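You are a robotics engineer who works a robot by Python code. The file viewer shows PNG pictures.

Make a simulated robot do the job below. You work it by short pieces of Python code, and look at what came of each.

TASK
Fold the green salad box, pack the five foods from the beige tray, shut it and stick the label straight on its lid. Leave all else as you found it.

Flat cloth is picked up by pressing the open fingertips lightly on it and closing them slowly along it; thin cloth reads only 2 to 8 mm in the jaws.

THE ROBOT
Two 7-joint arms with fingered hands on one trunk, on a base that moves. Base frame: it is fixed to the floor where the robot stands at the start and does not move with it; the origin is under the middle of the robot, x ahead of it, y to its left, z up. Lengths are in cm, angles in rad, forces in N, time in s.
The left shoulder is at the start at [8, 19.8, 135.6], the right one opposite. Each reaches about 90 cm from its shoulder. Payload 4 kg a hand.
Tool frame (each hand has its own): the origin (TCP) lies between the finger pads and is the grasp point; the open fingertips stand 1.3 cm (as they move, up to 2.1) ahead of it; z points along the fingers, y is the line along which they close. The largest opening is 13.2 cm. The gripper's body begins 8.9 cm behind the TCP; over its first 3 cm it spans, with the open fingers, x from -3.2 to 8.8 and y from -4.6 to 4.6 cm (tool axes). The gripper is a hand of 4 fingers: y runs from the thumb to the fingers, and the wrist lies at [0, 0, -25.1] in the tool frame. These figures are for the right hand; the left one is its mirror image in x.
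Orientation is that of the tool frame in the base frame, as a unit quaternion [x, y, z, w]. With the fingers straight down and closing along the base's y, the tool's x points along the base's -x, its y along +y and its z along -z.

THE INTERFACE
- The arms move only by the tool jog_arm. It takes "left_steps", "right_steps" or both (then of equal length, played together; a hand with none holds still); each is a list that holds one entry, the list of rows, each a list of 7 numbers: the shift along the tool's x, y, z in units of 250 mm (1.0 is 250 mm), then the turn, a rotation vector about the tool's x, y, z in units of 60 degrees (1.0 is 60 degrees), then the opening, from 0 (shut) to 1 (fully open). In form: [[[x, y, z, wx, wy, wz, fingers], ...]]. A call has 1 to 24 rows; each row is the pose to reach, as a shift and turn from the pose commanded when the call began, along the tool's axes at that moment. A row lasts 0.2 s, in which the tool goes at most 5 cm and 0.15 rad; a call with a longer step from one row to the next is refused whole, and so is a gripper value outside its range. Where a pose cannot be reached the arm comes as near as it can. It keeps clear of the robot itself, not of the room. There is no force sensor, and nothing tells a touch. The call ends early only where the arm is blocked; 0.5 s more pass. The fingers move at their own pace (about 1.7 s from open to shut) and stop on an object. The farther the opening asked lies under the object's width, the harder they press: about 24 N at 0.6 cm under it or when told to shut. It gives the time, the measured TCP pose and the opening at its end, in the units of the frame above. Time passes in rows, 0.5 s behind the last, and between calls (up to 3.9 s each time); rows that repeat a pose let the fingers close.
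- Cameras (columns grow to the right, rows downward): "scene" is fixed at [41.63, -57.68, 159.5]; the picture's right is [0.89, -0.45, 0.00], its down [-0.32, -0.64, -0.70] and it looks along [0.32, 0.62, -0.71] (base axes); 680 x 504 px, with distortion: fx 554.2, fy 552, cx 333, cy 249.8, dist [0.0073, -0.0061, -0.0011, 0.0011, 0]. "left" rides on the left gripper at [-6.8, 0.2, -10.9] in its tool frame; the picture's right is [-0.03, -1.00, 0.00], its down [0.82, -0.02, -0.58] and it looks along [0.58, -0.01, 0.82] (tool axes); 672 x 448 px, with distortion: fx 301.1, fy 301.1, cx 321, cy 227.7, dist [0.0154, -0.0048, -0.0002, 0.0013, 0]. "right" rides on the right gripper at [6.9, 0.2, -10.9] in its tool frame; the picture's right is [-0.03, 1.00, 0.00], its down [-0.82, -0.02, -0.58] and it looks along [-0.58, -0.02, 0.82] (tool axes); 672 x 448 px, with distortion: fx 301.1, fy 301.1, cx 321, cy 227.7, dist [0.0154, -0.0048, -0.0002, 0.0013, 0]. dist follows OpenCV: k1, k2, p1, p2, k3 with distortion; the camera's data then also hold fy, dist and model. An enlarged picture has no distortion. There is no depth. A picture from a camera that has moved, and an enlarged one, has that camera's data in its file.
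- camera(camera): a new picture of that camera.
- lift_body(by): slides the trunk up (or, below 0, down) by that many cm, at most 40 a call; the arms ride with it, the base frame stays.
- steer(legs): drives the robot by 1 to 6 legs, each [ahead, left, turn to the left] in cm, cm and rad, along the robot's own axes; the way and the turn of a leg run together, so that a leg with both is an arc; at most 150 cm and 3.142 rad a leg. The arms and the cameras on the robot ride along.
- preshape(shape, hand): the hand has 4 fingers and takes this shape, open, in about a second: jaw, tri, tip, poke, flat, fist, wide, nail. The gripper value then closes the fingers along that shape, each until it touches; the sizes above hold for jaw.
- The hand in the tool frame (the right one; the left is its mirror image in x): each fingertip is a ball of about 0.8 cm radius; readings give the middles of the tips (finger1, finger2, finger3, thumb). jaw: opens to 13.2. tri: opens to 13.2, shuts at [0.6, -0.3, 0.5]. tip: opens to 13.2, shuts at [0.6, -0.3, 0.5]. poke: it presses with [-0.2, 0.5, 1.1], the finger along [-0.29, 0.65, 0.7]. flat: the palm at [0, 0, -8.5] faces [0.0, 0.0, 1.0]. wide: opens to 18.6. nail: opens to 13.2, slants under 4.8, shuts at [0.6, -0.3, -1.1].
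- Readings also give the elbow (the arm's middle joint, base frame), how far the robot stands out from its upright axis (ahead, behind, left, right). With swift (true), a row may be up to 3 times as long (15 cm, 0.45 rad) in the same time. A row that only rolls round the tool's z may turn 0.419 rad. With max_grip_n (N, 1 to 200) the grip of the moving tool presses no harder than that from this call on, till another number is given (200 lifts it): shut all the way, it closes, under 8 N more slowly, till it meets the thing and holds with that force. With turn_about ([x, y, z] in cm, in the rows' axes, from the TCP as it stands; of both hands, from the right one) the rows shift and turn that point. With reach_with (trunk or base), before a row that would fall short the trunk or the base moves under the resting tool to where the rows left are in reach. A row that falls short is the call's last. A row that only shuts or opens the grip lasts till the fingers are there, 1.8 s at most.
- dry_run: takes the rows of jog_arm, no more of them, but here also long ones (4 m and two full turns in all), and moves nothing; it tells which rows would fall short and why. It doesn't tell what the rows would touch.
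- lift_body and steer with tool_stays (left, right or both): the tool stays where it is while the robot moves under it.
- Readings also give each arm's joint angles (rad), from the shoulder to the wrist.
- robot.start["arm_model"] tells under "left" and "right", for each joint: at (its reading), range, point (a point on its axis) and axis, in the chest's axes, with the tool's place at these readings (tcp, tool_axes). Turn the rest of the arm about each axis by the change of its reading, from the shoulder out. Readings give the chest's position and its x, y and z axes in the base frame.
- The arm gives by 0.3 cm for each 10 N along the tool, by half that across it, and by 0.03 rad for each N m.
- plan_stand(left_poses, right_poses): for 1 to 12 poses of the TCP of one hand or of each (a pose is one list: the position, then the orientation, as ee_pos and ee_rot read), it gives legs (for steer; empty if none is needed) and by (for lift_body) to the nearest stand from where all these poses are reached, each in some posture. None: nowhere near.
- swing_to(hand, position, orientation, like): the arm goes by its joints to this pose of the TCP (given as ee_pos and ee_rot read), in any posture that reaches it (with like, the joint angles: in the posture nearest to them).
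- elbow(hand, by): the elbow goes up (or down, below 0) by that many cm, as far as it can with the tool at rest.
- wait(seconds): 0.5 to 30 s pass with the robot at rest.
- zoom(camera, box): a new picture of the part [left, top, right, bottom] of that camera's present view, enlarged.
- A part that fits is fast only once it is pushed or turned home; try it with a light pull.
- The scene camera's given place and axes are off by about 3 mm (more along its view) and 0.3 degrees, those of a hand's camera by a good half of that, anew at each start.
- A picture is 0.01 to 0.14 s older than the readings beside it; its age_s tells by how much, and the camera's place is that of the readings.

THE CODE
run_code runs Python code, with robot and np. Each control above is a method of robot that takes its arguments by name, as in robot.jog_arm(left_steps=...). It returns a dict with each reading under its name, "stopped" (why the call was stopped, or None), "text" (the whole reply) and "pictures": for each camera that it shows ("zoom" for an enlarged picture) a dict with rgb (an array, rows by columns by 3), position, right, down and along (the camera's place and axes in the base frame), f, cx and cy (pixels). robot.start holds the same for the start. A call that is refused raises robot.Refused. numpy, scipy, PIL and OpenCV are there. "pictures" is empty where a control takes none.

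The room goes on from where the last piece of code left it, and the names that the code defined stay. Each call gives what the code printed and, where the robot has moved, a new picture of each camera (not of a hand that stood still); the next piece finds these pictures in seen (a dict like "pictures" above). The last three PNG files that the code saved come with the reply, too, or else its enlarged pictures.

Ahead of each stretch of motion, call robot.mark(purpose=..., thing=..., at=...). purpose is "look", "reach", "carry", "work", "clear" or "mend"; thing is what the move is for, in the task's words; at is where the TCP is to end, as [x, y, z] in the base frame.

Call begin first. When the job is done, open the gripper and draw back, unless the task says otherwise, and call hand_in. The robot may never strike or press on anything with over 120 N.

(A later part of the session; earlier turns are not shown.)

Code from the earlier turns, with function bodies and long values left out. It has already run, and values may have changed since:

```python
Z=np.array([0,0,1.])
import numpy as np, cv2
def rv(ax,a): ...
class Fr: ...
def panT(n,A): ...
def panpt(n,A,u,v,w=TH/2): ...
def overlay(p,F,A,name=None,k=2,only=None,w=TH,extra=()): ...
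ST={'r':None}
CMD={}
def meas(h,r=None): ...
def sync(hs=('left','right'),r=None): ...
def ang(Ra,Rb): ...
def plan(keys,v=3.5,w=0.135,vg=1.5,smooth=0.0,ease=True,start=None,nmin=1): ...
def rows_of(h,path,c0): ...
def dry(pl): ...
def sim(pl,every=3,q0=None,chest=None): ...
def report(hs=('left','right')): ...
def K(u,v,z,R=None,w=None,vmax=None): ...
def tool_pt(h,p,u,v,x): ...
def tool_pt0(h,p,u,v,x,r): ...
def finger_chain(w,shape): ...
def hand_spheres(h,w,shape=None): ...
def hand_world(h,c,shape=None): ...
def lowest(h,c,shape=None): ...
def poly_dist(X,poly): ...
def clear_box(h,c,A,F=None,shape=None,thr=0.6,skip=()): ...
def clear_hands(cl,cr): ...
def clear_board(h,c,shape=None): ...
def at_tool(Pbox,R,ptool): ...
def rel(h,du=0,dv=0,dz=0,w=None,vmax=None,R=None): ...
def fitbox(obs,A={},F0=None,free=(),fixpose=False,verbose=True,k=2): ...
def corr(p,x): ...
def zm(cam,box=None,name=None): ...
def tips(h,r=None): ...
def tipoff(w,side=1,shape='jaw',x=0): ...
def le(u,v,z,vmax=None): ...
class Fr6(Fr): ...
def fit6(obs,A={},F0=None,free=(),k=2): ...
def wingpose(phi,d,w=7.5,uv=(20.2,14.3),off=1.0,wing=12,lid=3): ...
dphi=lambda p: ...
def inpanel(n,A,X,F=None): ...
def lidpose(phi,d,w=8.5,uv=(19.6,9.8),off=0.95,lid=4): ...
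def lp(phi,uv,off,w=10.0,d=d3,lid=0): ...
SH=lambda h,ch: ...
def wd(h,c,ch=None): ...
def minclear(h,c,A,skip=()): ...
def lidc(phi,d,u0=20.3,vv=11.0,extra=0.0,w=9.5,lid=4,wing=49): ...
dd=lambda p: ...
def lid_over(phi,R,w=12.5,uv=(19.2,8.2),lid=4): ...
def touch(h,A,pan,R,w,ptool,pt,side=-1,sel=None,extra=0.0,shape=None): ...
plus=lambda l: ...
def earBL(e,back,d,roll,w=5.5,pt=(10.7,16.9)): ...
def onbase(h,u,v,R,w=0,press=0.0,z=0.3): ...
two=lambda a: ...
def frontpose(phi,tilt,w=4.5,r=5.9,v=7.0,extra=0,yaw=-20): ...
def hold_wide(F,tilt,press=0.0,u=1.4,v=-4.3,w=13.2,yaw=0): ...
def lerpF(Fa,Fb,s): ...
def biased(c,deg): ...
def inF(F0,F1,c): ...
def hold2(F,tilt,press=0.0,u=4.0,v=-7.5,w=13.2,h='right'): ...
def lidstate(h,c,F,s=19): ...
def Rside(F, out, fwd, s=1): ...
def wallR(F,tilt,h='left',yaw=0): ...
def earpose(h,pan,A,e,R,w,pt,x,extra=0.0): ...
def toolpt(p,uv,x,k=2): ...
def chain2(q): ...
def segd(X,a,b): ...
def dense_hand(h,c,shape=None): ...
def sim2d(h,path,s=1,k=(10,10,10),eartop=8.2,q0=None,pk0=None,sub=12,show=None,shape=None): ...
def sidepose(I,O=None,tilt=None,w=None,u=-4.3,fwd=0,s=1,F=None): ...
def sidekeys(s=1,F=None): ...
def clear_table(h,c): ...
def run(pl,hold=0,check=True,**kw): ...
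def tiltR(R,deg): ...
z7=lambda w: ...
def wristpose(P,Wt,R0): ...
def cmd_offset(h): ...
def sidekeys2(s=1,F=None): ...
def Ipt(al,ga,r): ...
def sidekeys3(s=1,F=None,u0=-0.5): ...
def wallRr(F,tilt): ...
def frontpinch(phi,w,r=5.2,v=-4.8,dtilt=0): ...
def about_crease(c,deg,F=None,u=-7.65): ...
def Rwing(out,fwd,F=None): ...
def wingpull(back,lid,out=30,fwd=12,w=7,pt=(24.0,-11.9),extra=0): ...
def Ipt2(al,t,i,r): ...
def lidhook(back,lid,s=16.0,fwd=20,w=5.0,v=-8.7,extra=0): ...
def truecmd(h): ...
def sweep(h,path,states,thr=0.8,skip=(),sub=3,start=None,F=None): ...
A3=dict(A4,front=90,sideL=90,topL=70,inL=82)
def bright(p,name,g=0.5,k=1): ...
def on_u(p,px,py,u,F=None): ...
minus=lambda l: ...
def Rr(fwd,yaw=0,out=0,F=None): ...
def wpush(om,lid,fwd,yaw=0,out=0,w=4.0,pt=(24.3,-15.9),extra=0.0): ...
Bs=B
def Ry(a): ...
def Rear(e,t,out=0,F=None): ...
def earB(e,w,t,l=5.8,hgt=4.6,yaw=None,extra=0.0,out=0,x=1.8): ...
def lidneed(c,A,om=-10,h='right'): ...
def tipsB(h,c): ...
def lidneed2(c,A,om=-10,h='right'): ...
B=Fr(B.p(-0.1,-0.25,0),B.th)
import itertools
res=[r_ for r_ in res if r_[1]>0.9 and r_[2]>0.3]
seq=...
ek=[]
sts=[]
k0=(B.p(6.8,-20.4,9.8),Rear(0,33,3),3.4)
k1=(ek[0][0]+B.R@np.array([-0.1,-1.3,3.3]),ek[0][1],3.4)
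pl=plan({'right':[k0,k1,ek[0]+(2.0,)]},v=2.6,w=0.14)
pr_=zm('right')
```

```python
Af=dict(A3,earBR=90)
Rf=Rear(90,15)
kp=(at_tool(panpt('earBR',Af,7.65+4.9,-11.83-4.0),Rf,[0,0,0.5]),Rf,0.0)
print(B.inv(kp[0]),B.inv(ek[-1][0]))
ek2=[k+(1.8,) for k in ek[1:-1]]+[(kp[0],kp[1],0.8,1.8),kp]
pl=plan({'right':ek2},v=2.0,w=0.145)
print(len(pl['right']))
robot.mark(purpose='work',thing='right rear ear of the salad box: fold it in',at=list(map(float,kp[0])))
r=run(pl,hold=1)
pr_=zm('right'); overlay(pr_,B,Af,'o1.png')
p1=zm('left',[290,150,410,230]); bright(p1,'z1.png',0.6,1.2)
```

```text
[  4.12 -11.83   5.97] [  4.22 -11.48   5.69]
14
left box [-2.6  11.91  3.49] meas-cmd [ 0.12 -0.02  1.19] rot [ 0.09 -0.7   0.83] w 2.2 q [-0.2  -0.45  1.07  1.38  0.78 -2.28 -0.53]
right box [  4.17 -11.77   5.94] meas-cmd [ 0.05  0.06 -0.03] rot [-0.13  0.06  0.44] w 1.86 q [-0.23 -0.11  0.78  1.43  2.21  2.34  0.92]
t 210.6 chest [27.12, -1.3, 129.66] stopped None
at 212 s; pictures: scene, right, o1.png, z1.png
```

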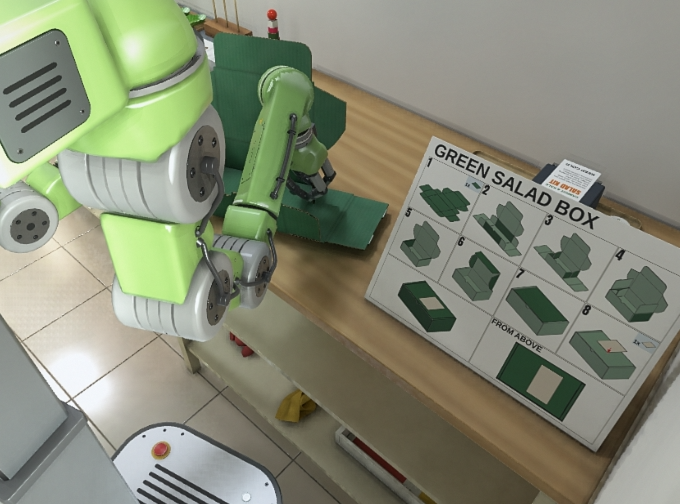

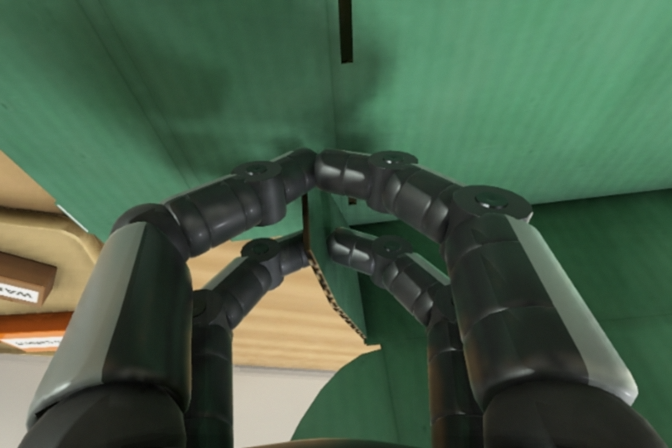

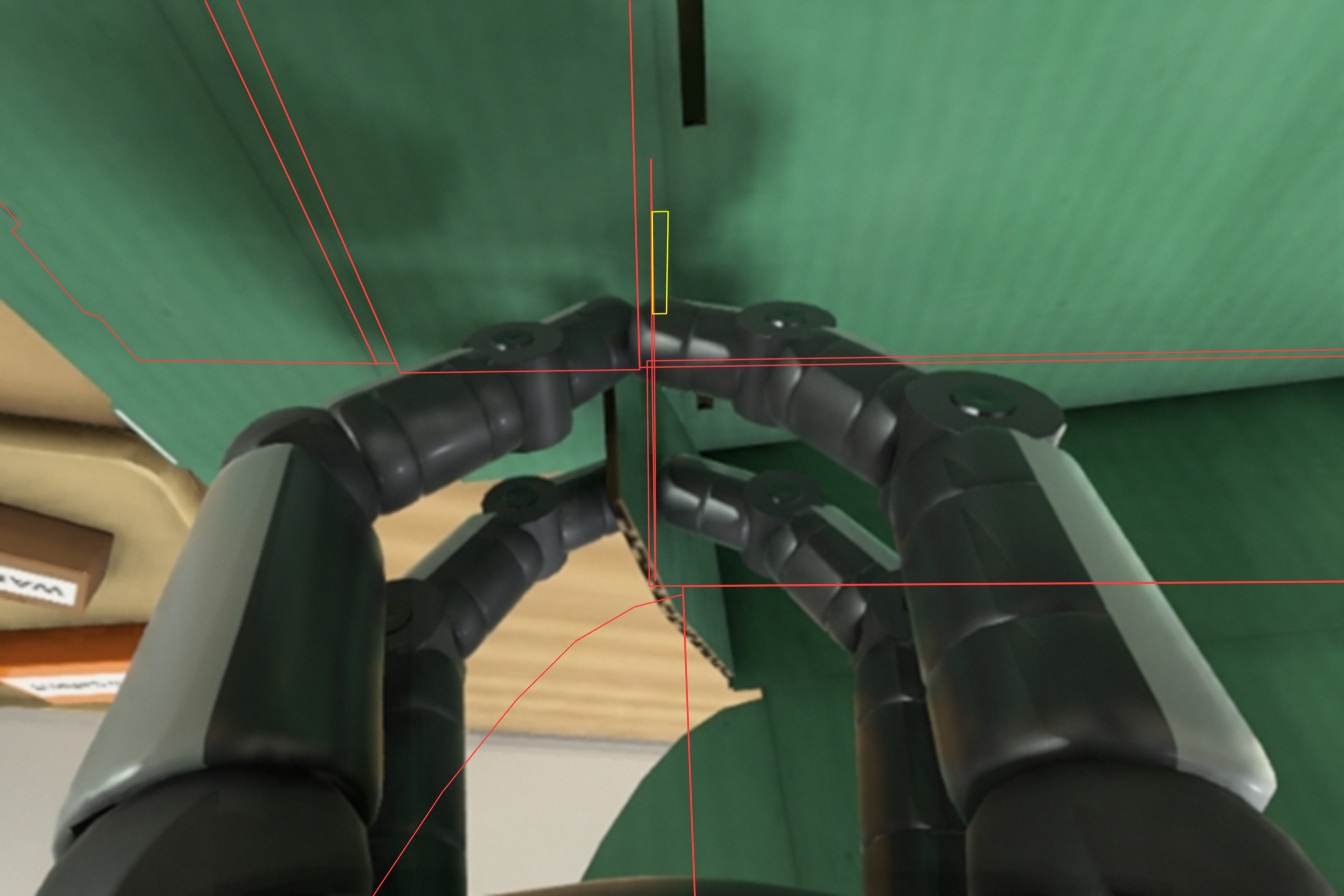

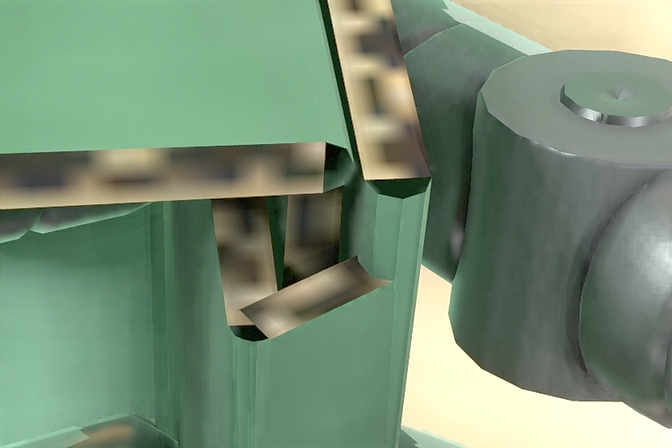

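```python
pz=zm('scene',[180,30,410,280]); overlay(pz,Bs,Af,'o2.png')
pl_=zm('left'); overlay(pl_,B,Af,'o1.png')
print(ST['r']['text'][:900])
```

```text
clock: 210.6
left_ee_pos: [56.94, 36.88, 87.44]
left_ee_rot: [0.941, 0.325, 0.088, -0.031]
left_gripper_width: 2.2
left_shape: jaw
left_fingertips: [[-1.79, 0.66, 0.04], [1.88, 0.4, -0.03], [1.8, -1.45, 0.22], [-1.87, -1.33, 0.06]]
left_joint angles: [-0.201, -0.449, 1.066, 1.375, 0.782, -2.279, -0.525]
left_elbow: [26.7, 21.55, 102.96]
right_ee_pos: [76.2, 21.54, 89.89]
right_ee_rot: [-0.306, 0.943, 0.039, 0.124]
right_gripper_width: 1.86
right_shape: jaw
right_fingertips: [[1.82, 0.19, -0.22], [-1.83, 0.76, -0.02], [-1.8, -0.64, 0.01], [1.86, -0.92, -0.01]]
right_joint angles: [-0.23, -0.106, 0.775, 1.428, 2.21, 2.337, 0.918]
right_elbow: [52.57, -3.74, 102.1]
right joints allow a turn about the tool's z of: [2.094, -4.189]
trunk travel left (down, up): [-70.9, 13.1]
robot x, y, heading: [27.27, -1.23, 0.634]
stands out: [55.9, 27.5, 27.8, 27.9]
chest position: [27.12, -1.3, 129.66]
ch
at 215 s; pictures: o2.png, o1.png
```

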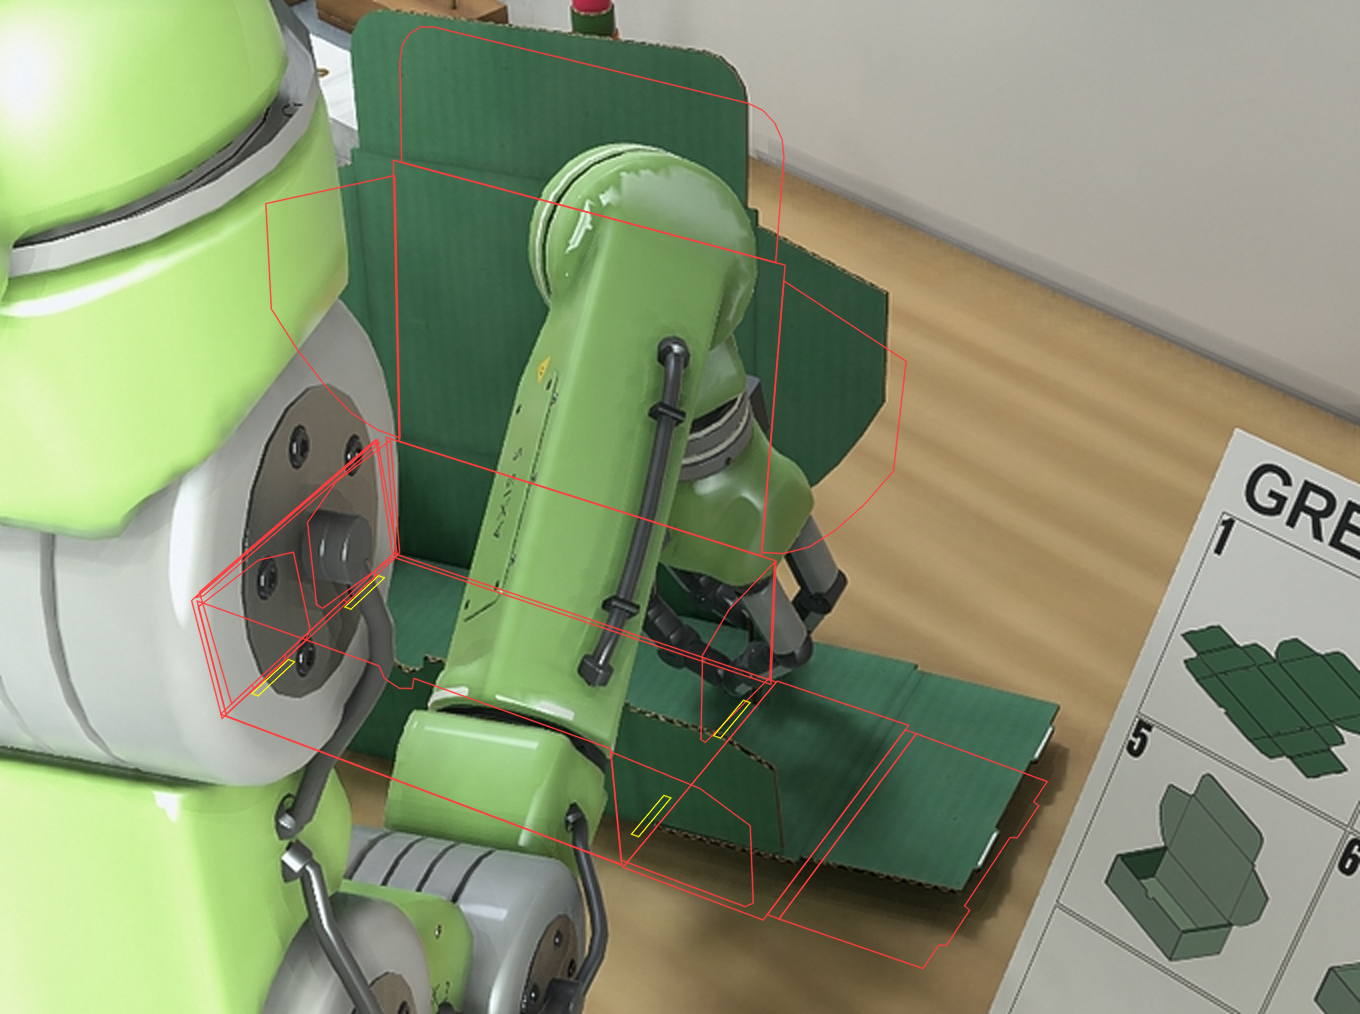

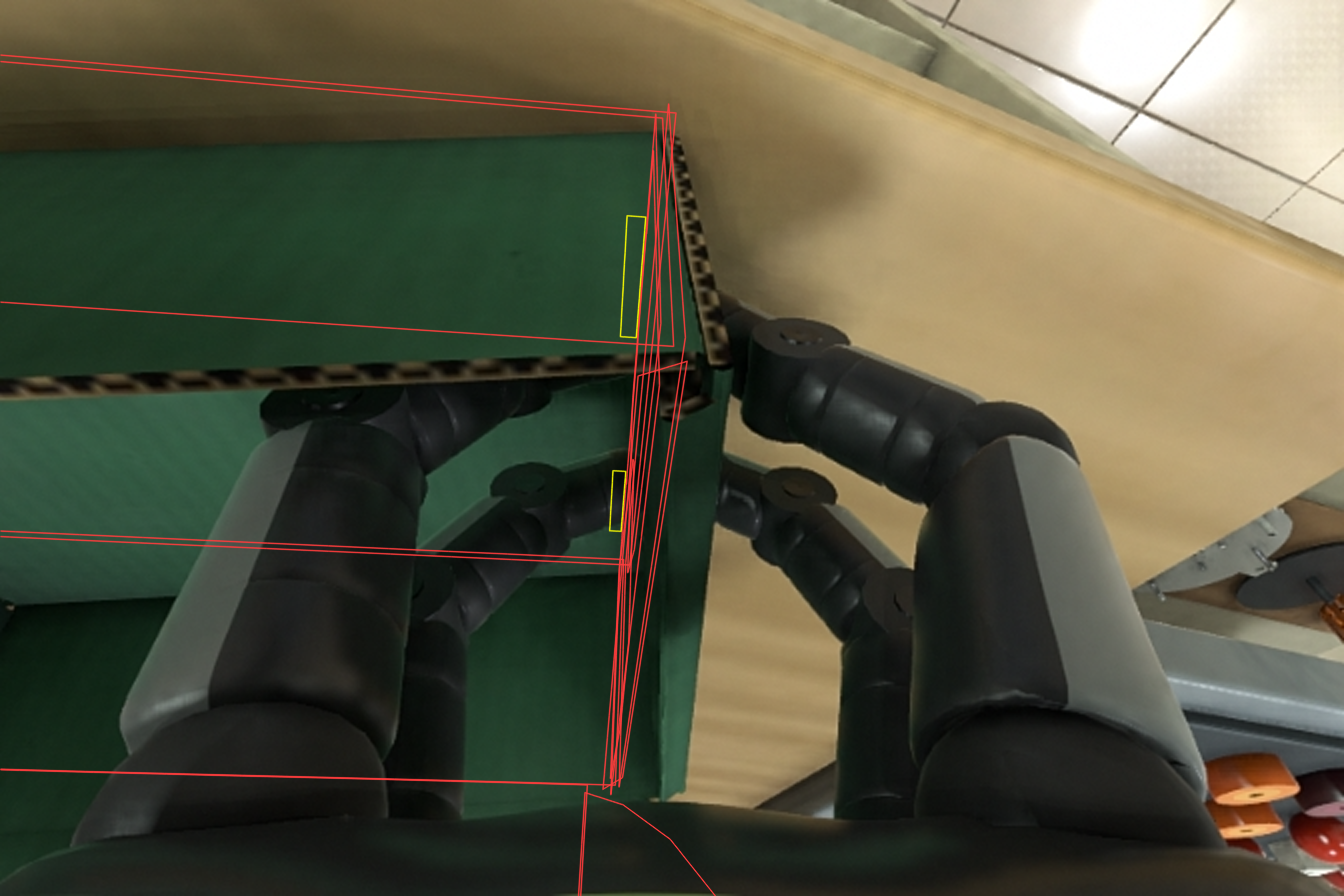

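```python
obsS=[(pz,'inR',(7.1,-27.67),(1060,705)),(pz,'inR',(-7.1,-27.67),(963,886)),(pz,'sideR',(7.75,-19.7),(918,664)),
     (pz,'lid',(30.05,-11.0),(757,210)),(pz,'lid',(30.05,11.0),(352,150)),(pz,'wingR',(27.1,-17.6),(886,293)),(pz,'wingR',(21.6,-17.6),(884,402)),(pz,'earFR',(-13.4,-19.05),(776,768))]
obsR=[(pr_,'base',(-2.45,-11.25),(707,124)),(pr_,'base',(-2.45,-11.65),(683,126)),(pr_,'base',(5.55,-11.25),(713,408)),(pr_,'earBR',(13.4,-19.05),(622,497)),(pr_,'back',(15.1,-11.83),(733,686))]
obsL=[(pl_,'sideL',(-7.75,12.07,0.0),(680,138)),(pl_,'sideL',(-7.75,19.7,0.0),(728,366)),(pl_,'sideL',(7.35,19.7,0.0),(686,793))]
F6,A6=fit6(obsS+obsR+obsL,dict(Af,earBR=80),B,free=('back','earBR','lid','front','wingR'))
overlay(pz,F6,A6,'o2.png'); overlay(pr_,F6,A6,'o1.png')
print([a for a in dir(F6) if not a.startswith('_')])
```

```text
pose [66.76 30.14 84.75] yaw,pitch,roll [40.58  0.25 -3.2 ] in old frame [1.48 0.71 0.8 ] {'back': 84.0, 'earBR': 75.1, 'lid': -5.9, 'front': 87.4, 'wingR': -3.2} res [0.13 0.23 0.16 0.08 0.08 0.11 0.11 0.08 0.21 0.17 0.15 0.05 0.32 0.16 0.2  0.11]
['R', 'inv', 'o', 'p', 'pitch', 'r', 'roll', 'th']
at 215 s; pictures: o2.png, o1.png
```

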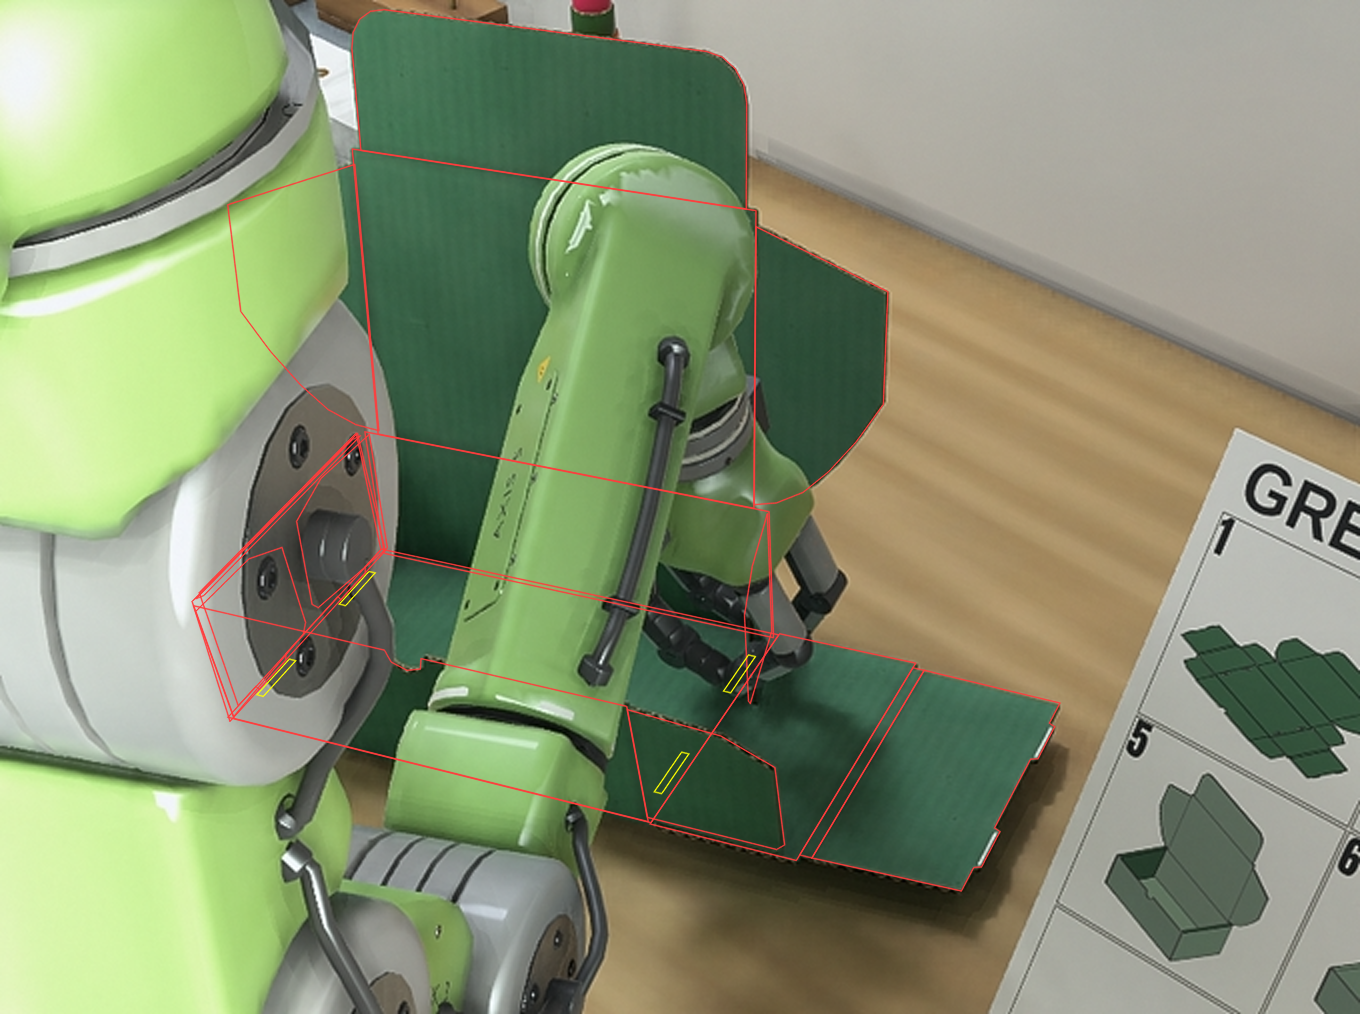

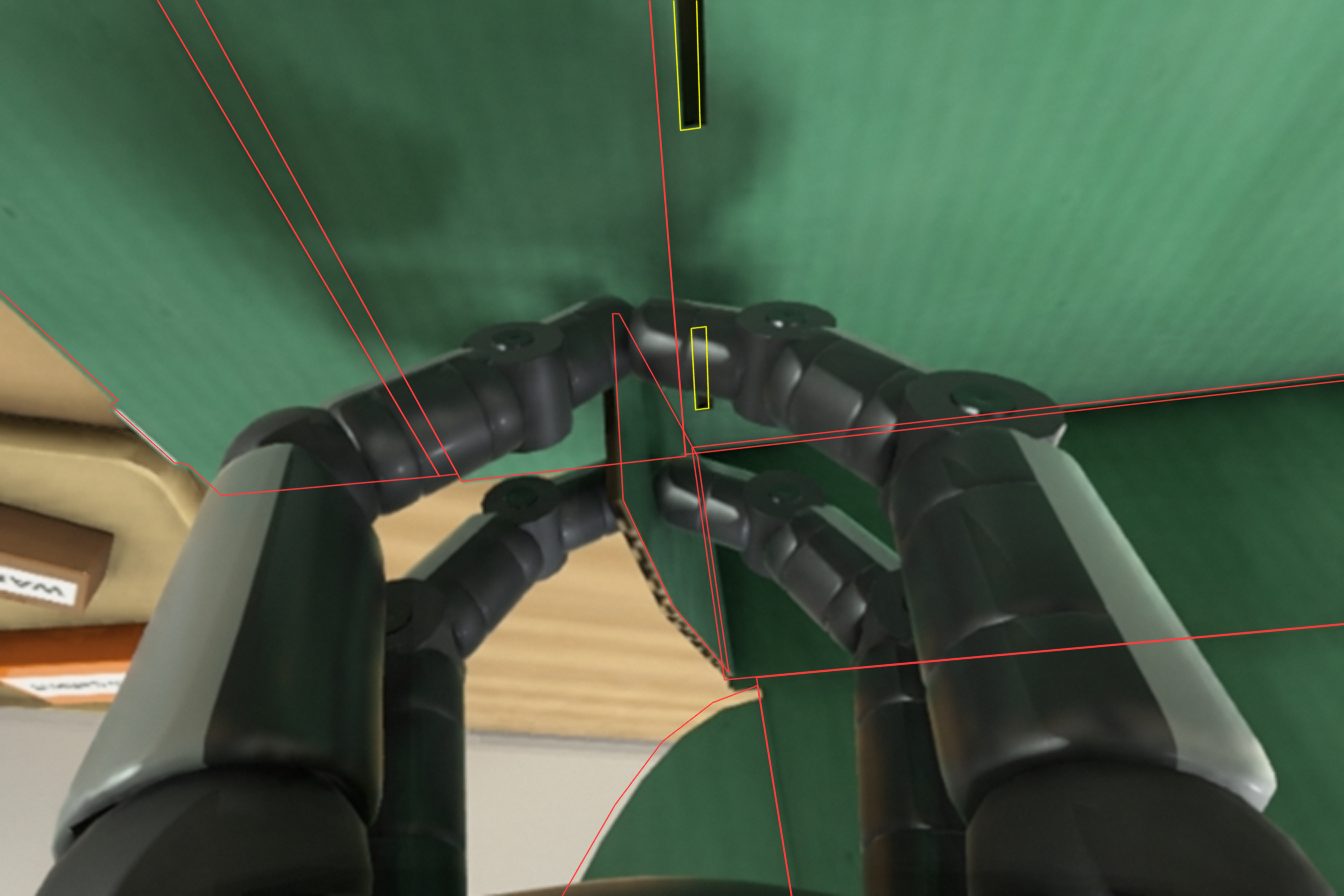

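```python
def flatF(F6,yaw,piv=(-3.5,12.1,0)):
    P=F6.p(*piv); F=Fr([0,0,83.95],np.radians(yaw)); o=P-F.R@np.array(piv); return Fr([o[0],o[1],83.95],np.radians(yaw))
Bn=flatF(F6,38.3); print(Bn.o, F6.p(-3.5,12.1,0))
tr=np.array(tips('right')); mid=(tr[1]+tr[2])/2; T=panT('earBR',A6); loc=(F6.inv(mid)-T[1])@T[0]; print('pinch on ear',loc, 'left tips',F6.inv(np.array(tips('left'))))
c=CMD['right']; ptool=(mid-meas('right')[0])@c[1]; print(ptool)
At=dict(A6,back=90,earBR=88,lid=-6)
Bold=B; B=Bn
Rt=Rear(88,10)
tg=(B.p(panpt('earBR',At,loc[0],loc[1]))-Rt@ptool-Z*0.55,Rt,0.0)
print(B.inv(c[0]),B.inv(tg[0]),clear_box('right',tg,At,thr=1))
kl=rel('left',0,-0.2,0.0); print(B.inv(kl[0]))
pl=plan({'right':[tg],'left':[kl]},v=0.7,w=0.05); print(len(pl['right']),dry(pl))
```

```text
[66.49 29.71 83.95] [56.25 37.04 84.06]
pinch on ear [ 11.9  -16.75   0.21] left tips [[-4.84 10.78  2.94]
 [-1.24 10.84  3.68]
 [-1.19 12.71  3.53]
 [-4.83 12.77  3.02]]
[-1.81  0.07 -0.  ]
[  2.5  -12.49   5.97] [  0.95 -12.14   3.53] {'earBR': (-0.23, 'tip+')}
[-3.18 11.38  2.3 ]
6 every row is in reach
left fingertips at the last pose, as now bent (base frame): [[55.9, 35.1, 85.9], [58.6, 37.4, 86.5], [57.5, 38.8, 86.3], [54.7, 36.5, 85.8]]
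right fingertips at the last pose, as now bent (base frame): [[73.3, 19.8, 87.4], [75.7, 22.5, 87.8], [76.6, 21.4, 87.8], [73.9, 19.0, 87.2]]
at 217 s; pictures: scene
```

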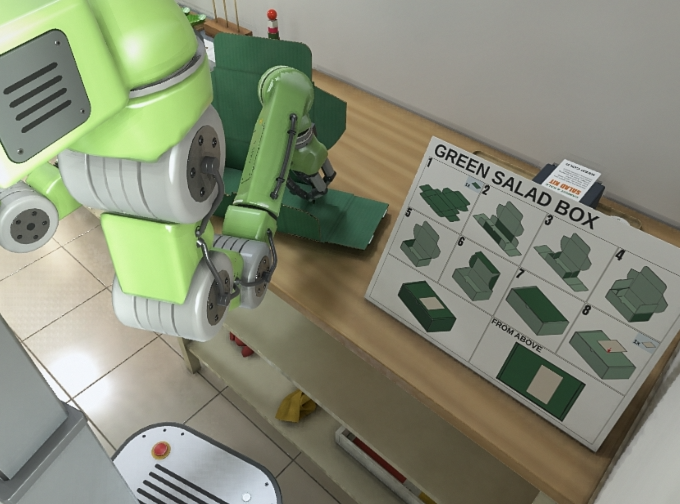

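```python
robot.mark(purpose='work',thing='right rear ear of the salad box: press it down so the back wall stands square',at=list(map(float,tg[0])))
r=run(pl,hold=1)
pr_=zm('right'); overlay(pr_,B,At,'o1.png')
pz=zm('scene',[180,30,410,280]); overlay(pz,B,At,'o2.png')
p1=zm('left',[290,150,410,230]); bright(p1,'z1.png',0.6,1.2)
```

```text
left box [-3.07 11.19  3.48] meas-cmd [ 0.11 -0.19  1.18] rot [ 0.04 -0.81  0.58] w 2.21 q [-0.21 -0.45  1.06  1.37  0.78 -2.28 -0.53]
right box [  1.39 -12.24   4.1 ] meas-cmd [ 0.44 -0.1   0.57] rot [ 0.06 -0.89 -0.11] w 1.89 q [-0.23 -0.1   0.77  1.38  2.22  2.36  0.83]
t 219.1 chest [26.99, -1.37, 129.59] stopped None
at 222 s; pictures: scene, right, o1.png, o2.png, z1.png
```

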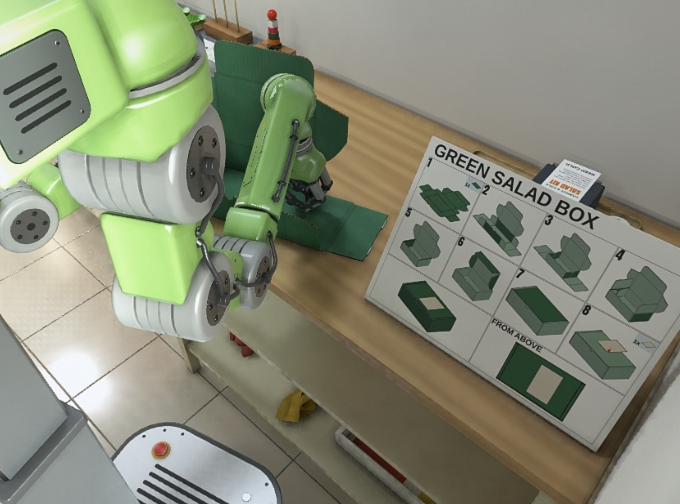

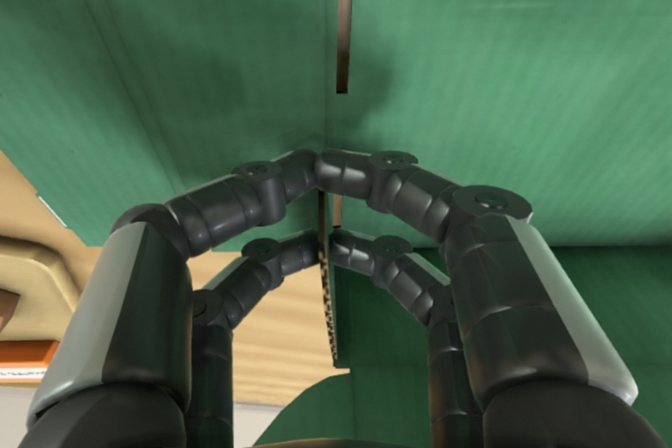

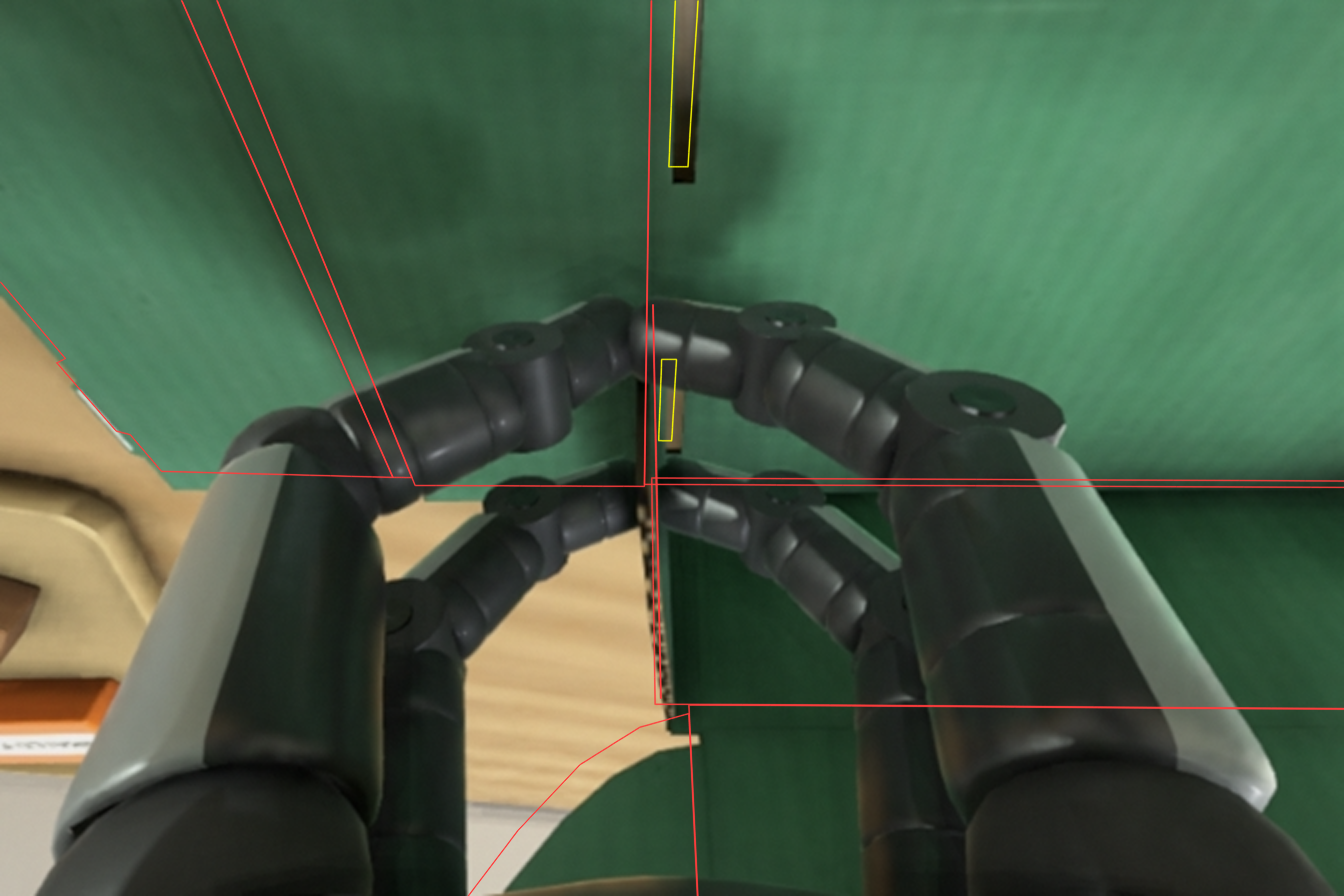

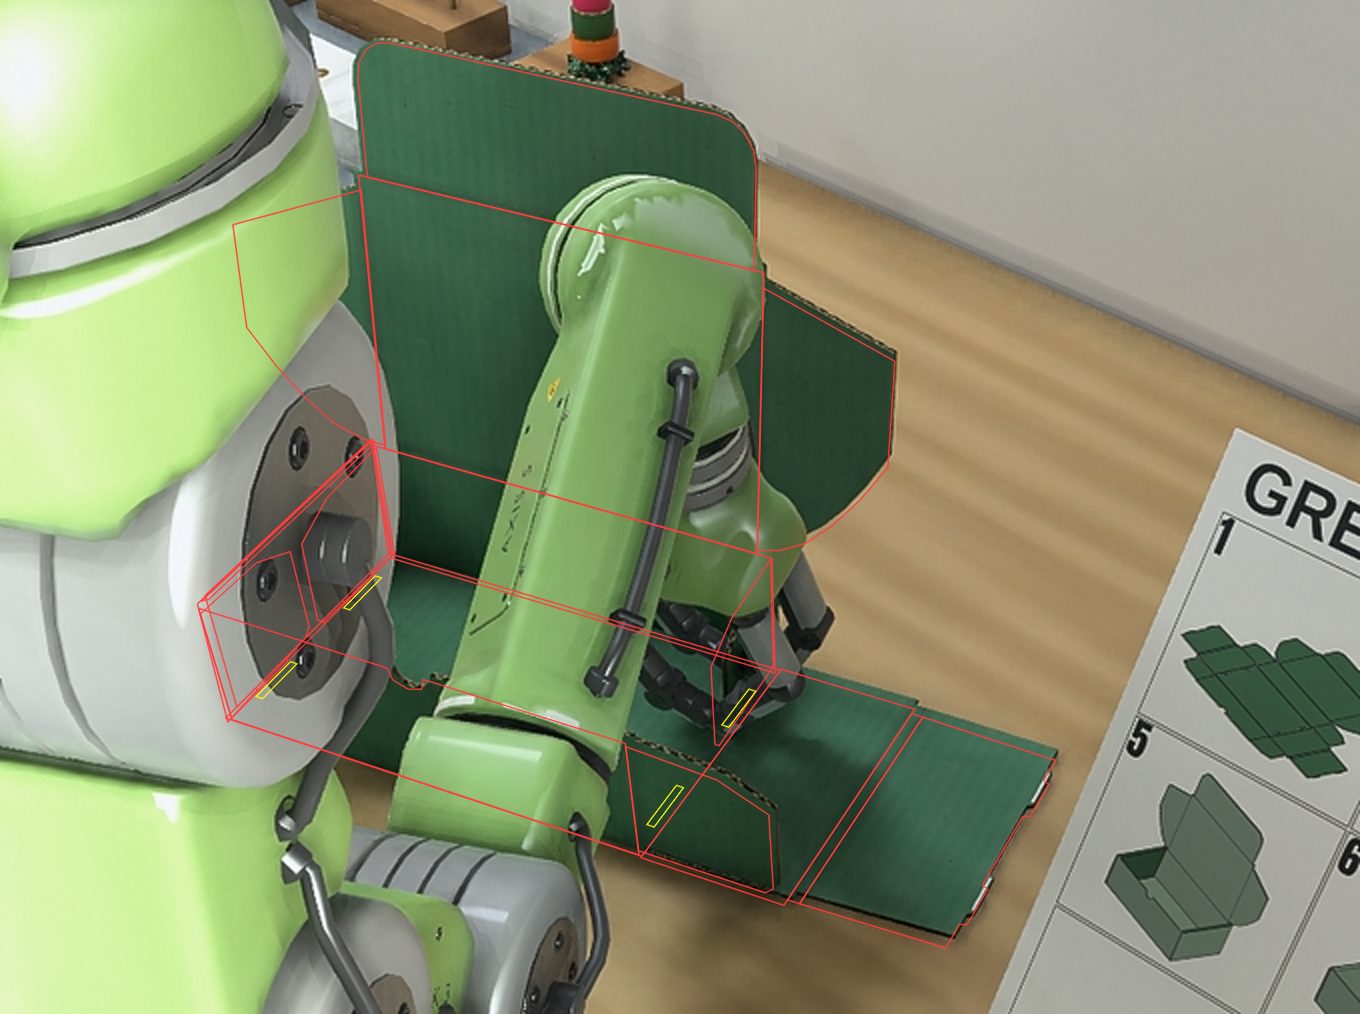

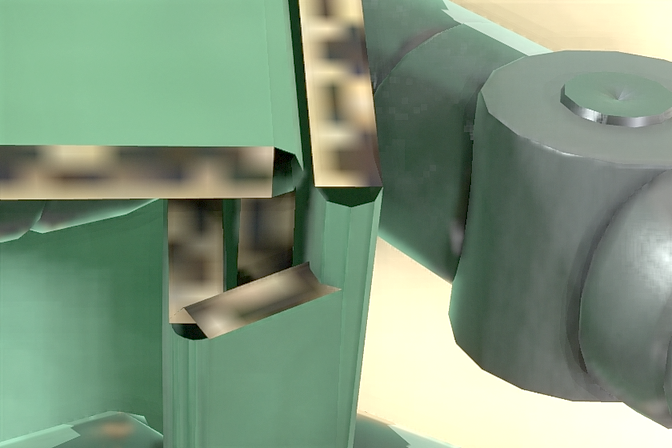

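```python
pl_=zm('left')
obsS=[(pz,'inR',(7.1,-27.67),(1058,751)),(pz,'inR',(-7.1,-27.67),(950,934)),(pz,'sideR',(7.75,-19.7),(918,700)),
     (pz,'lid',(30.05,-11.0),(765,264)),(pz,'lid',(30.05,11.0),(358,175)),(pz,'wingR',(27.1,-17.6),(894,355)),(pz,'earFR',(-13.4,-19.05),(776,808))]
obsR=[(pr_,'base',(-2.45,-11.25),(694,183)),(pr_,'base',(-2.45,-11.65),(673,183)),(pr_,'base',(5.55,-11.25),(682,452)),(pr_,'back',(15.1,-11.83),(672,731)),(pr_,'inR',(7.1,-27.67),(175,489))]
F6,A6=fit6(obsS+obsR,At,B,free=('back','lid','front','wingR'))
F,AA=fitbox(obsS+obsR,At,B,free=('back','lid','front','wingR'))
for nm,pts in dict(strip=[(185,307),(209,337),(340,290),(309,262)],inner=[(168,199),(222,199),(170,323),(222,292)],ear=[(240,198),(294,197),(238,286),(294,266)],outer=[(315,186),(381,186)],front=[(274,147),(273,197),(0,145),(0,199)]).items():
    print(nm,[np.round(on_u(p1,x,y,-7.35 if nm in('strip','inner','ear') else -7.75,F)[1:],2).tolist() for x,y in pts])
print(F.inv(np.array(tips('left'))))
overlay(pl_,F,dict(AA,topL=60,inL=120),'o1.png')
```

```text
pose [66.53 29.86 83.91] yaw,pitch,roll [39.39  0.19 -0.4 ] in old frame [ 0.12  0.1  -0.04] {'back': 71.7, 'lid': 18.4, 'front': 88.0, 'wingR': 2.7} res [0.2  0.13 0.23 0.04 0.03 0.09 0.14 0.13 0.09 0.19 0.23 0.08]
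pose [66.55 29.89 83.95] 39.45 deg in old frame [0.16 0.11 0.  ] {'back': np.float64(75.3), 'lid': np.float64(14.3), 'front': np.float64(87.6), 'wingR': np.float64(1.8)} res [0.15 0.18 0.23 0.09 0.09 0.   0.08 0.16 0.12 0.18 0.26 0.3 ]
strip [[11.33, 8.04], [11.43, 8.21], [11.95, 7.93], [11.83, 7.76]]
inner [[11.26, 7.35], [11.49, 7.35], [11.28, 8.13], [11.48, 7.95]]
ear [[11.57, 7.35], [11.79, 7.34], [11.54, 7.91], [11.77, 7.79]]
outer [[11.84, 7.78], [12.09, 7.79]]
front [[11.69, 7.53], [11.67, 7.85], [10.6, 7.52], [10.63, 7.86]]
[[-4.77 10.53  3.1 ]
 [-1.25 10.56  3.78]
 [-1.15 12.54  3.6 ]
 [-4.79 12.53  3.07]]
at 224 s; pictures: o1.png
```

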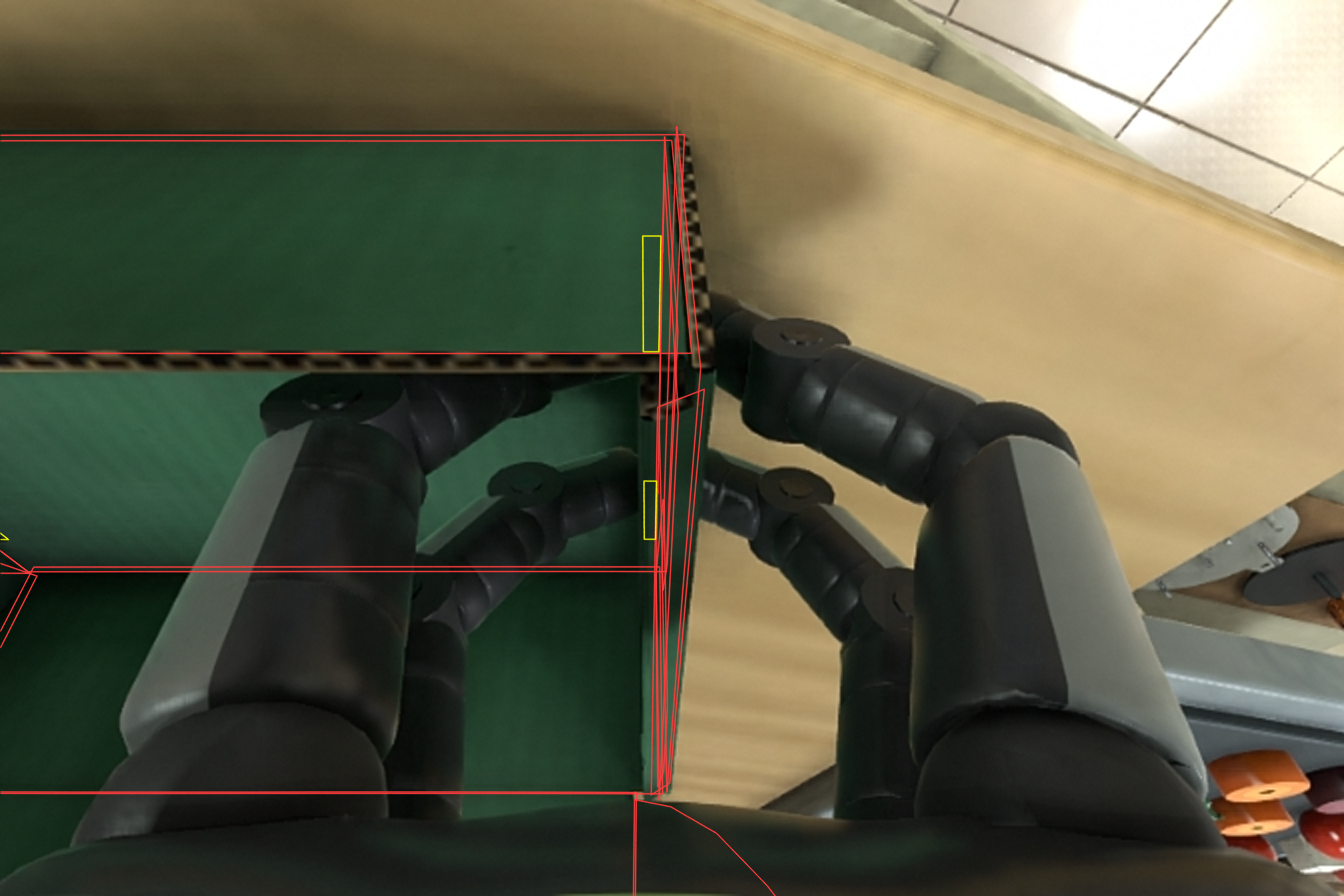

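```python
B=F; A3.update(back=89.5,lid=-6,earBR=88,front=88,wingR=0)
c=CMD['left']; piv=np.array(tips('left')).mean(0)-(meas('left')[0]-c[0])
Q=B.R@rv([1,0,0],np.radians(14))@B.R.T
k=(piv+Q@(c[0]-piv)-Z*0.25,Q@c[1],0.0)
print(B.R.T@k[1][:,2],B.inv(k[0]),clear_hands(k,CMD['right']),clear_box('left',k,A3,thr=1.0),wd('left',k))
pl=plan({'left':[k]},v=1,w=0.06); sim(pl); 
robot.mark(purpose='work',thing='left inner wall of the salad box: press it down so the tabs click in',at=list(map(float,k[0])))
r=run(pl,hold=1)
print(B.inv(np.array(tips('left'))))
p1=zm('left',[270,140,450,260]); bright(p1,'z1.png',0.6,1.2)
```

```text
[ 0.17  0.23 -0.96] [-3.1  11.32  1.95] (5.2, 'wrist', 'wrist') {'base': (-0.11, 'tip+'), 'front': (0.38, 'prox+'), 'earFL': (-0.7, 'tip-'), 'earBL': (0.72, 'tip-'), 'sideL': (-0.94, 'tip-'), 'topL': (0.33, 'prox-'), 'inL': (-0.41, 'tip-')} 42.02068504502033
left 6 rows; max err 0.00 cm 0.000 rad
   0 [-0.21 -0.43  1.04  1.34  0.75 -2.25 -0.55] 0.00 elbow [-36.  19.  19.]
   3 [-0.31 -0.4   1.06  1.27  0.61 -2.29 -0.49] 0.00 elbow [-35.  18.  19.]
   5 [-0.35 -0.39  1.07  1.22  0.55 -2.3  -0.47] 0.00 elbow [-35.  17.  19.]
left box [-2.9  10.93  3.22] meas-cmd [ 0.2  -0.39  1.27] rot [-0.38 -0.86  0.72] w 2.24 q [-0.36 -0.37  1.05  1.27  0.59 -2.37 -0.41]
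right box [  0.92 -12.42   4.04] meas-cmd [ 0.37 -0.15  0.51] rot [ 0.08 -0.78 -0.11] w 1.89 q [-0.23 -0.11  0.77  1.38  2.22  2.36  0.83]
t 225.5 chest [27.09, -1.43, 129.54] stopped None
[[-4.75 10.45  2.88]
 [-1.1  10.53  3.6 ]
 [-1.01 12.51  3.64]
 [-4.69 12.45  2.95]]
at 226 s; pictures: scene, left, z1.png
```

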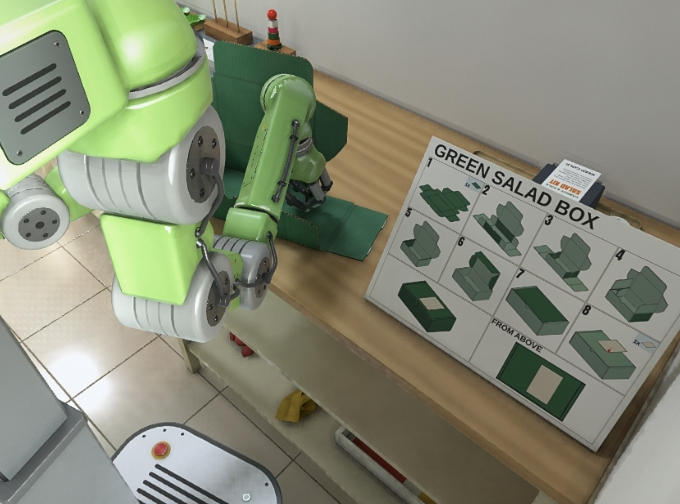

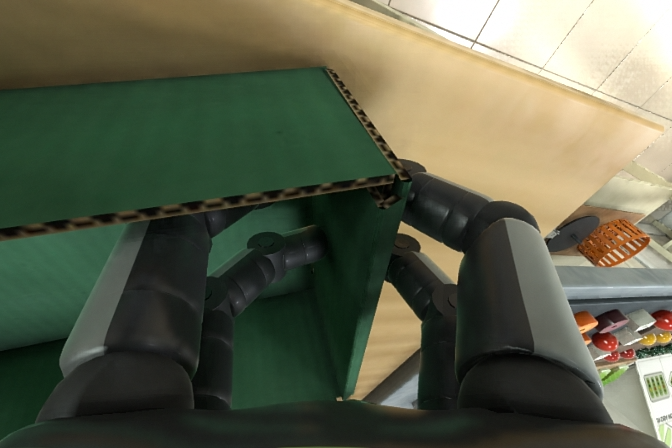

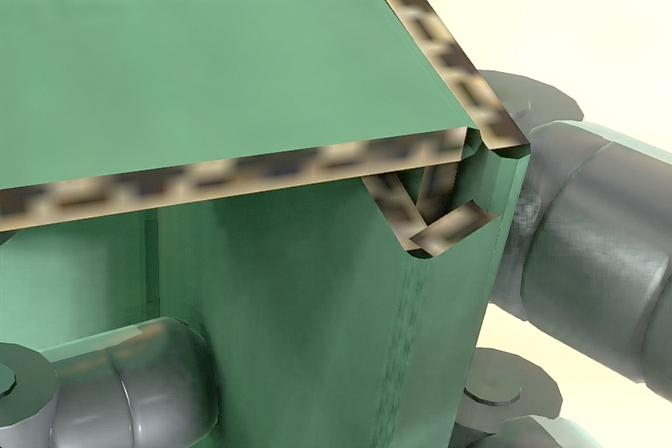

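```python
p3=zm('left',[270,235,350,305]); bright(p3,'z3.png',0.45,2.0)
for nm,pts in dict(strip=[(410,238),(433,256),(497,215),(474,200)],outer=[(487,146),(528,143)],front=[(468,128),(462,160)]).items():
    print(nm,[np.round(on_u(p1,x,y,-7.35 if nm in('strip','inner','ear') else -7.75,B)[1:],2).tolist() for x,y in pts])
print(B.inv(p3['position']))
p4=zm('left',[300,330,400,410]); bright(p4,'z4.png',0.45,2.0)
```

```text
strip [[11.27, 7.99], [11.34, 8.17], [11.85, 7.91], [11.77, 7.75]]
outer [[11.77, 7.75], [12.02, 7.77]]
front [[11.74, 7.56], [11.58, 7.84]]
[-11.71   8.87  12.5 ]
at 228 s; pictures: z3.png, z4.png
```

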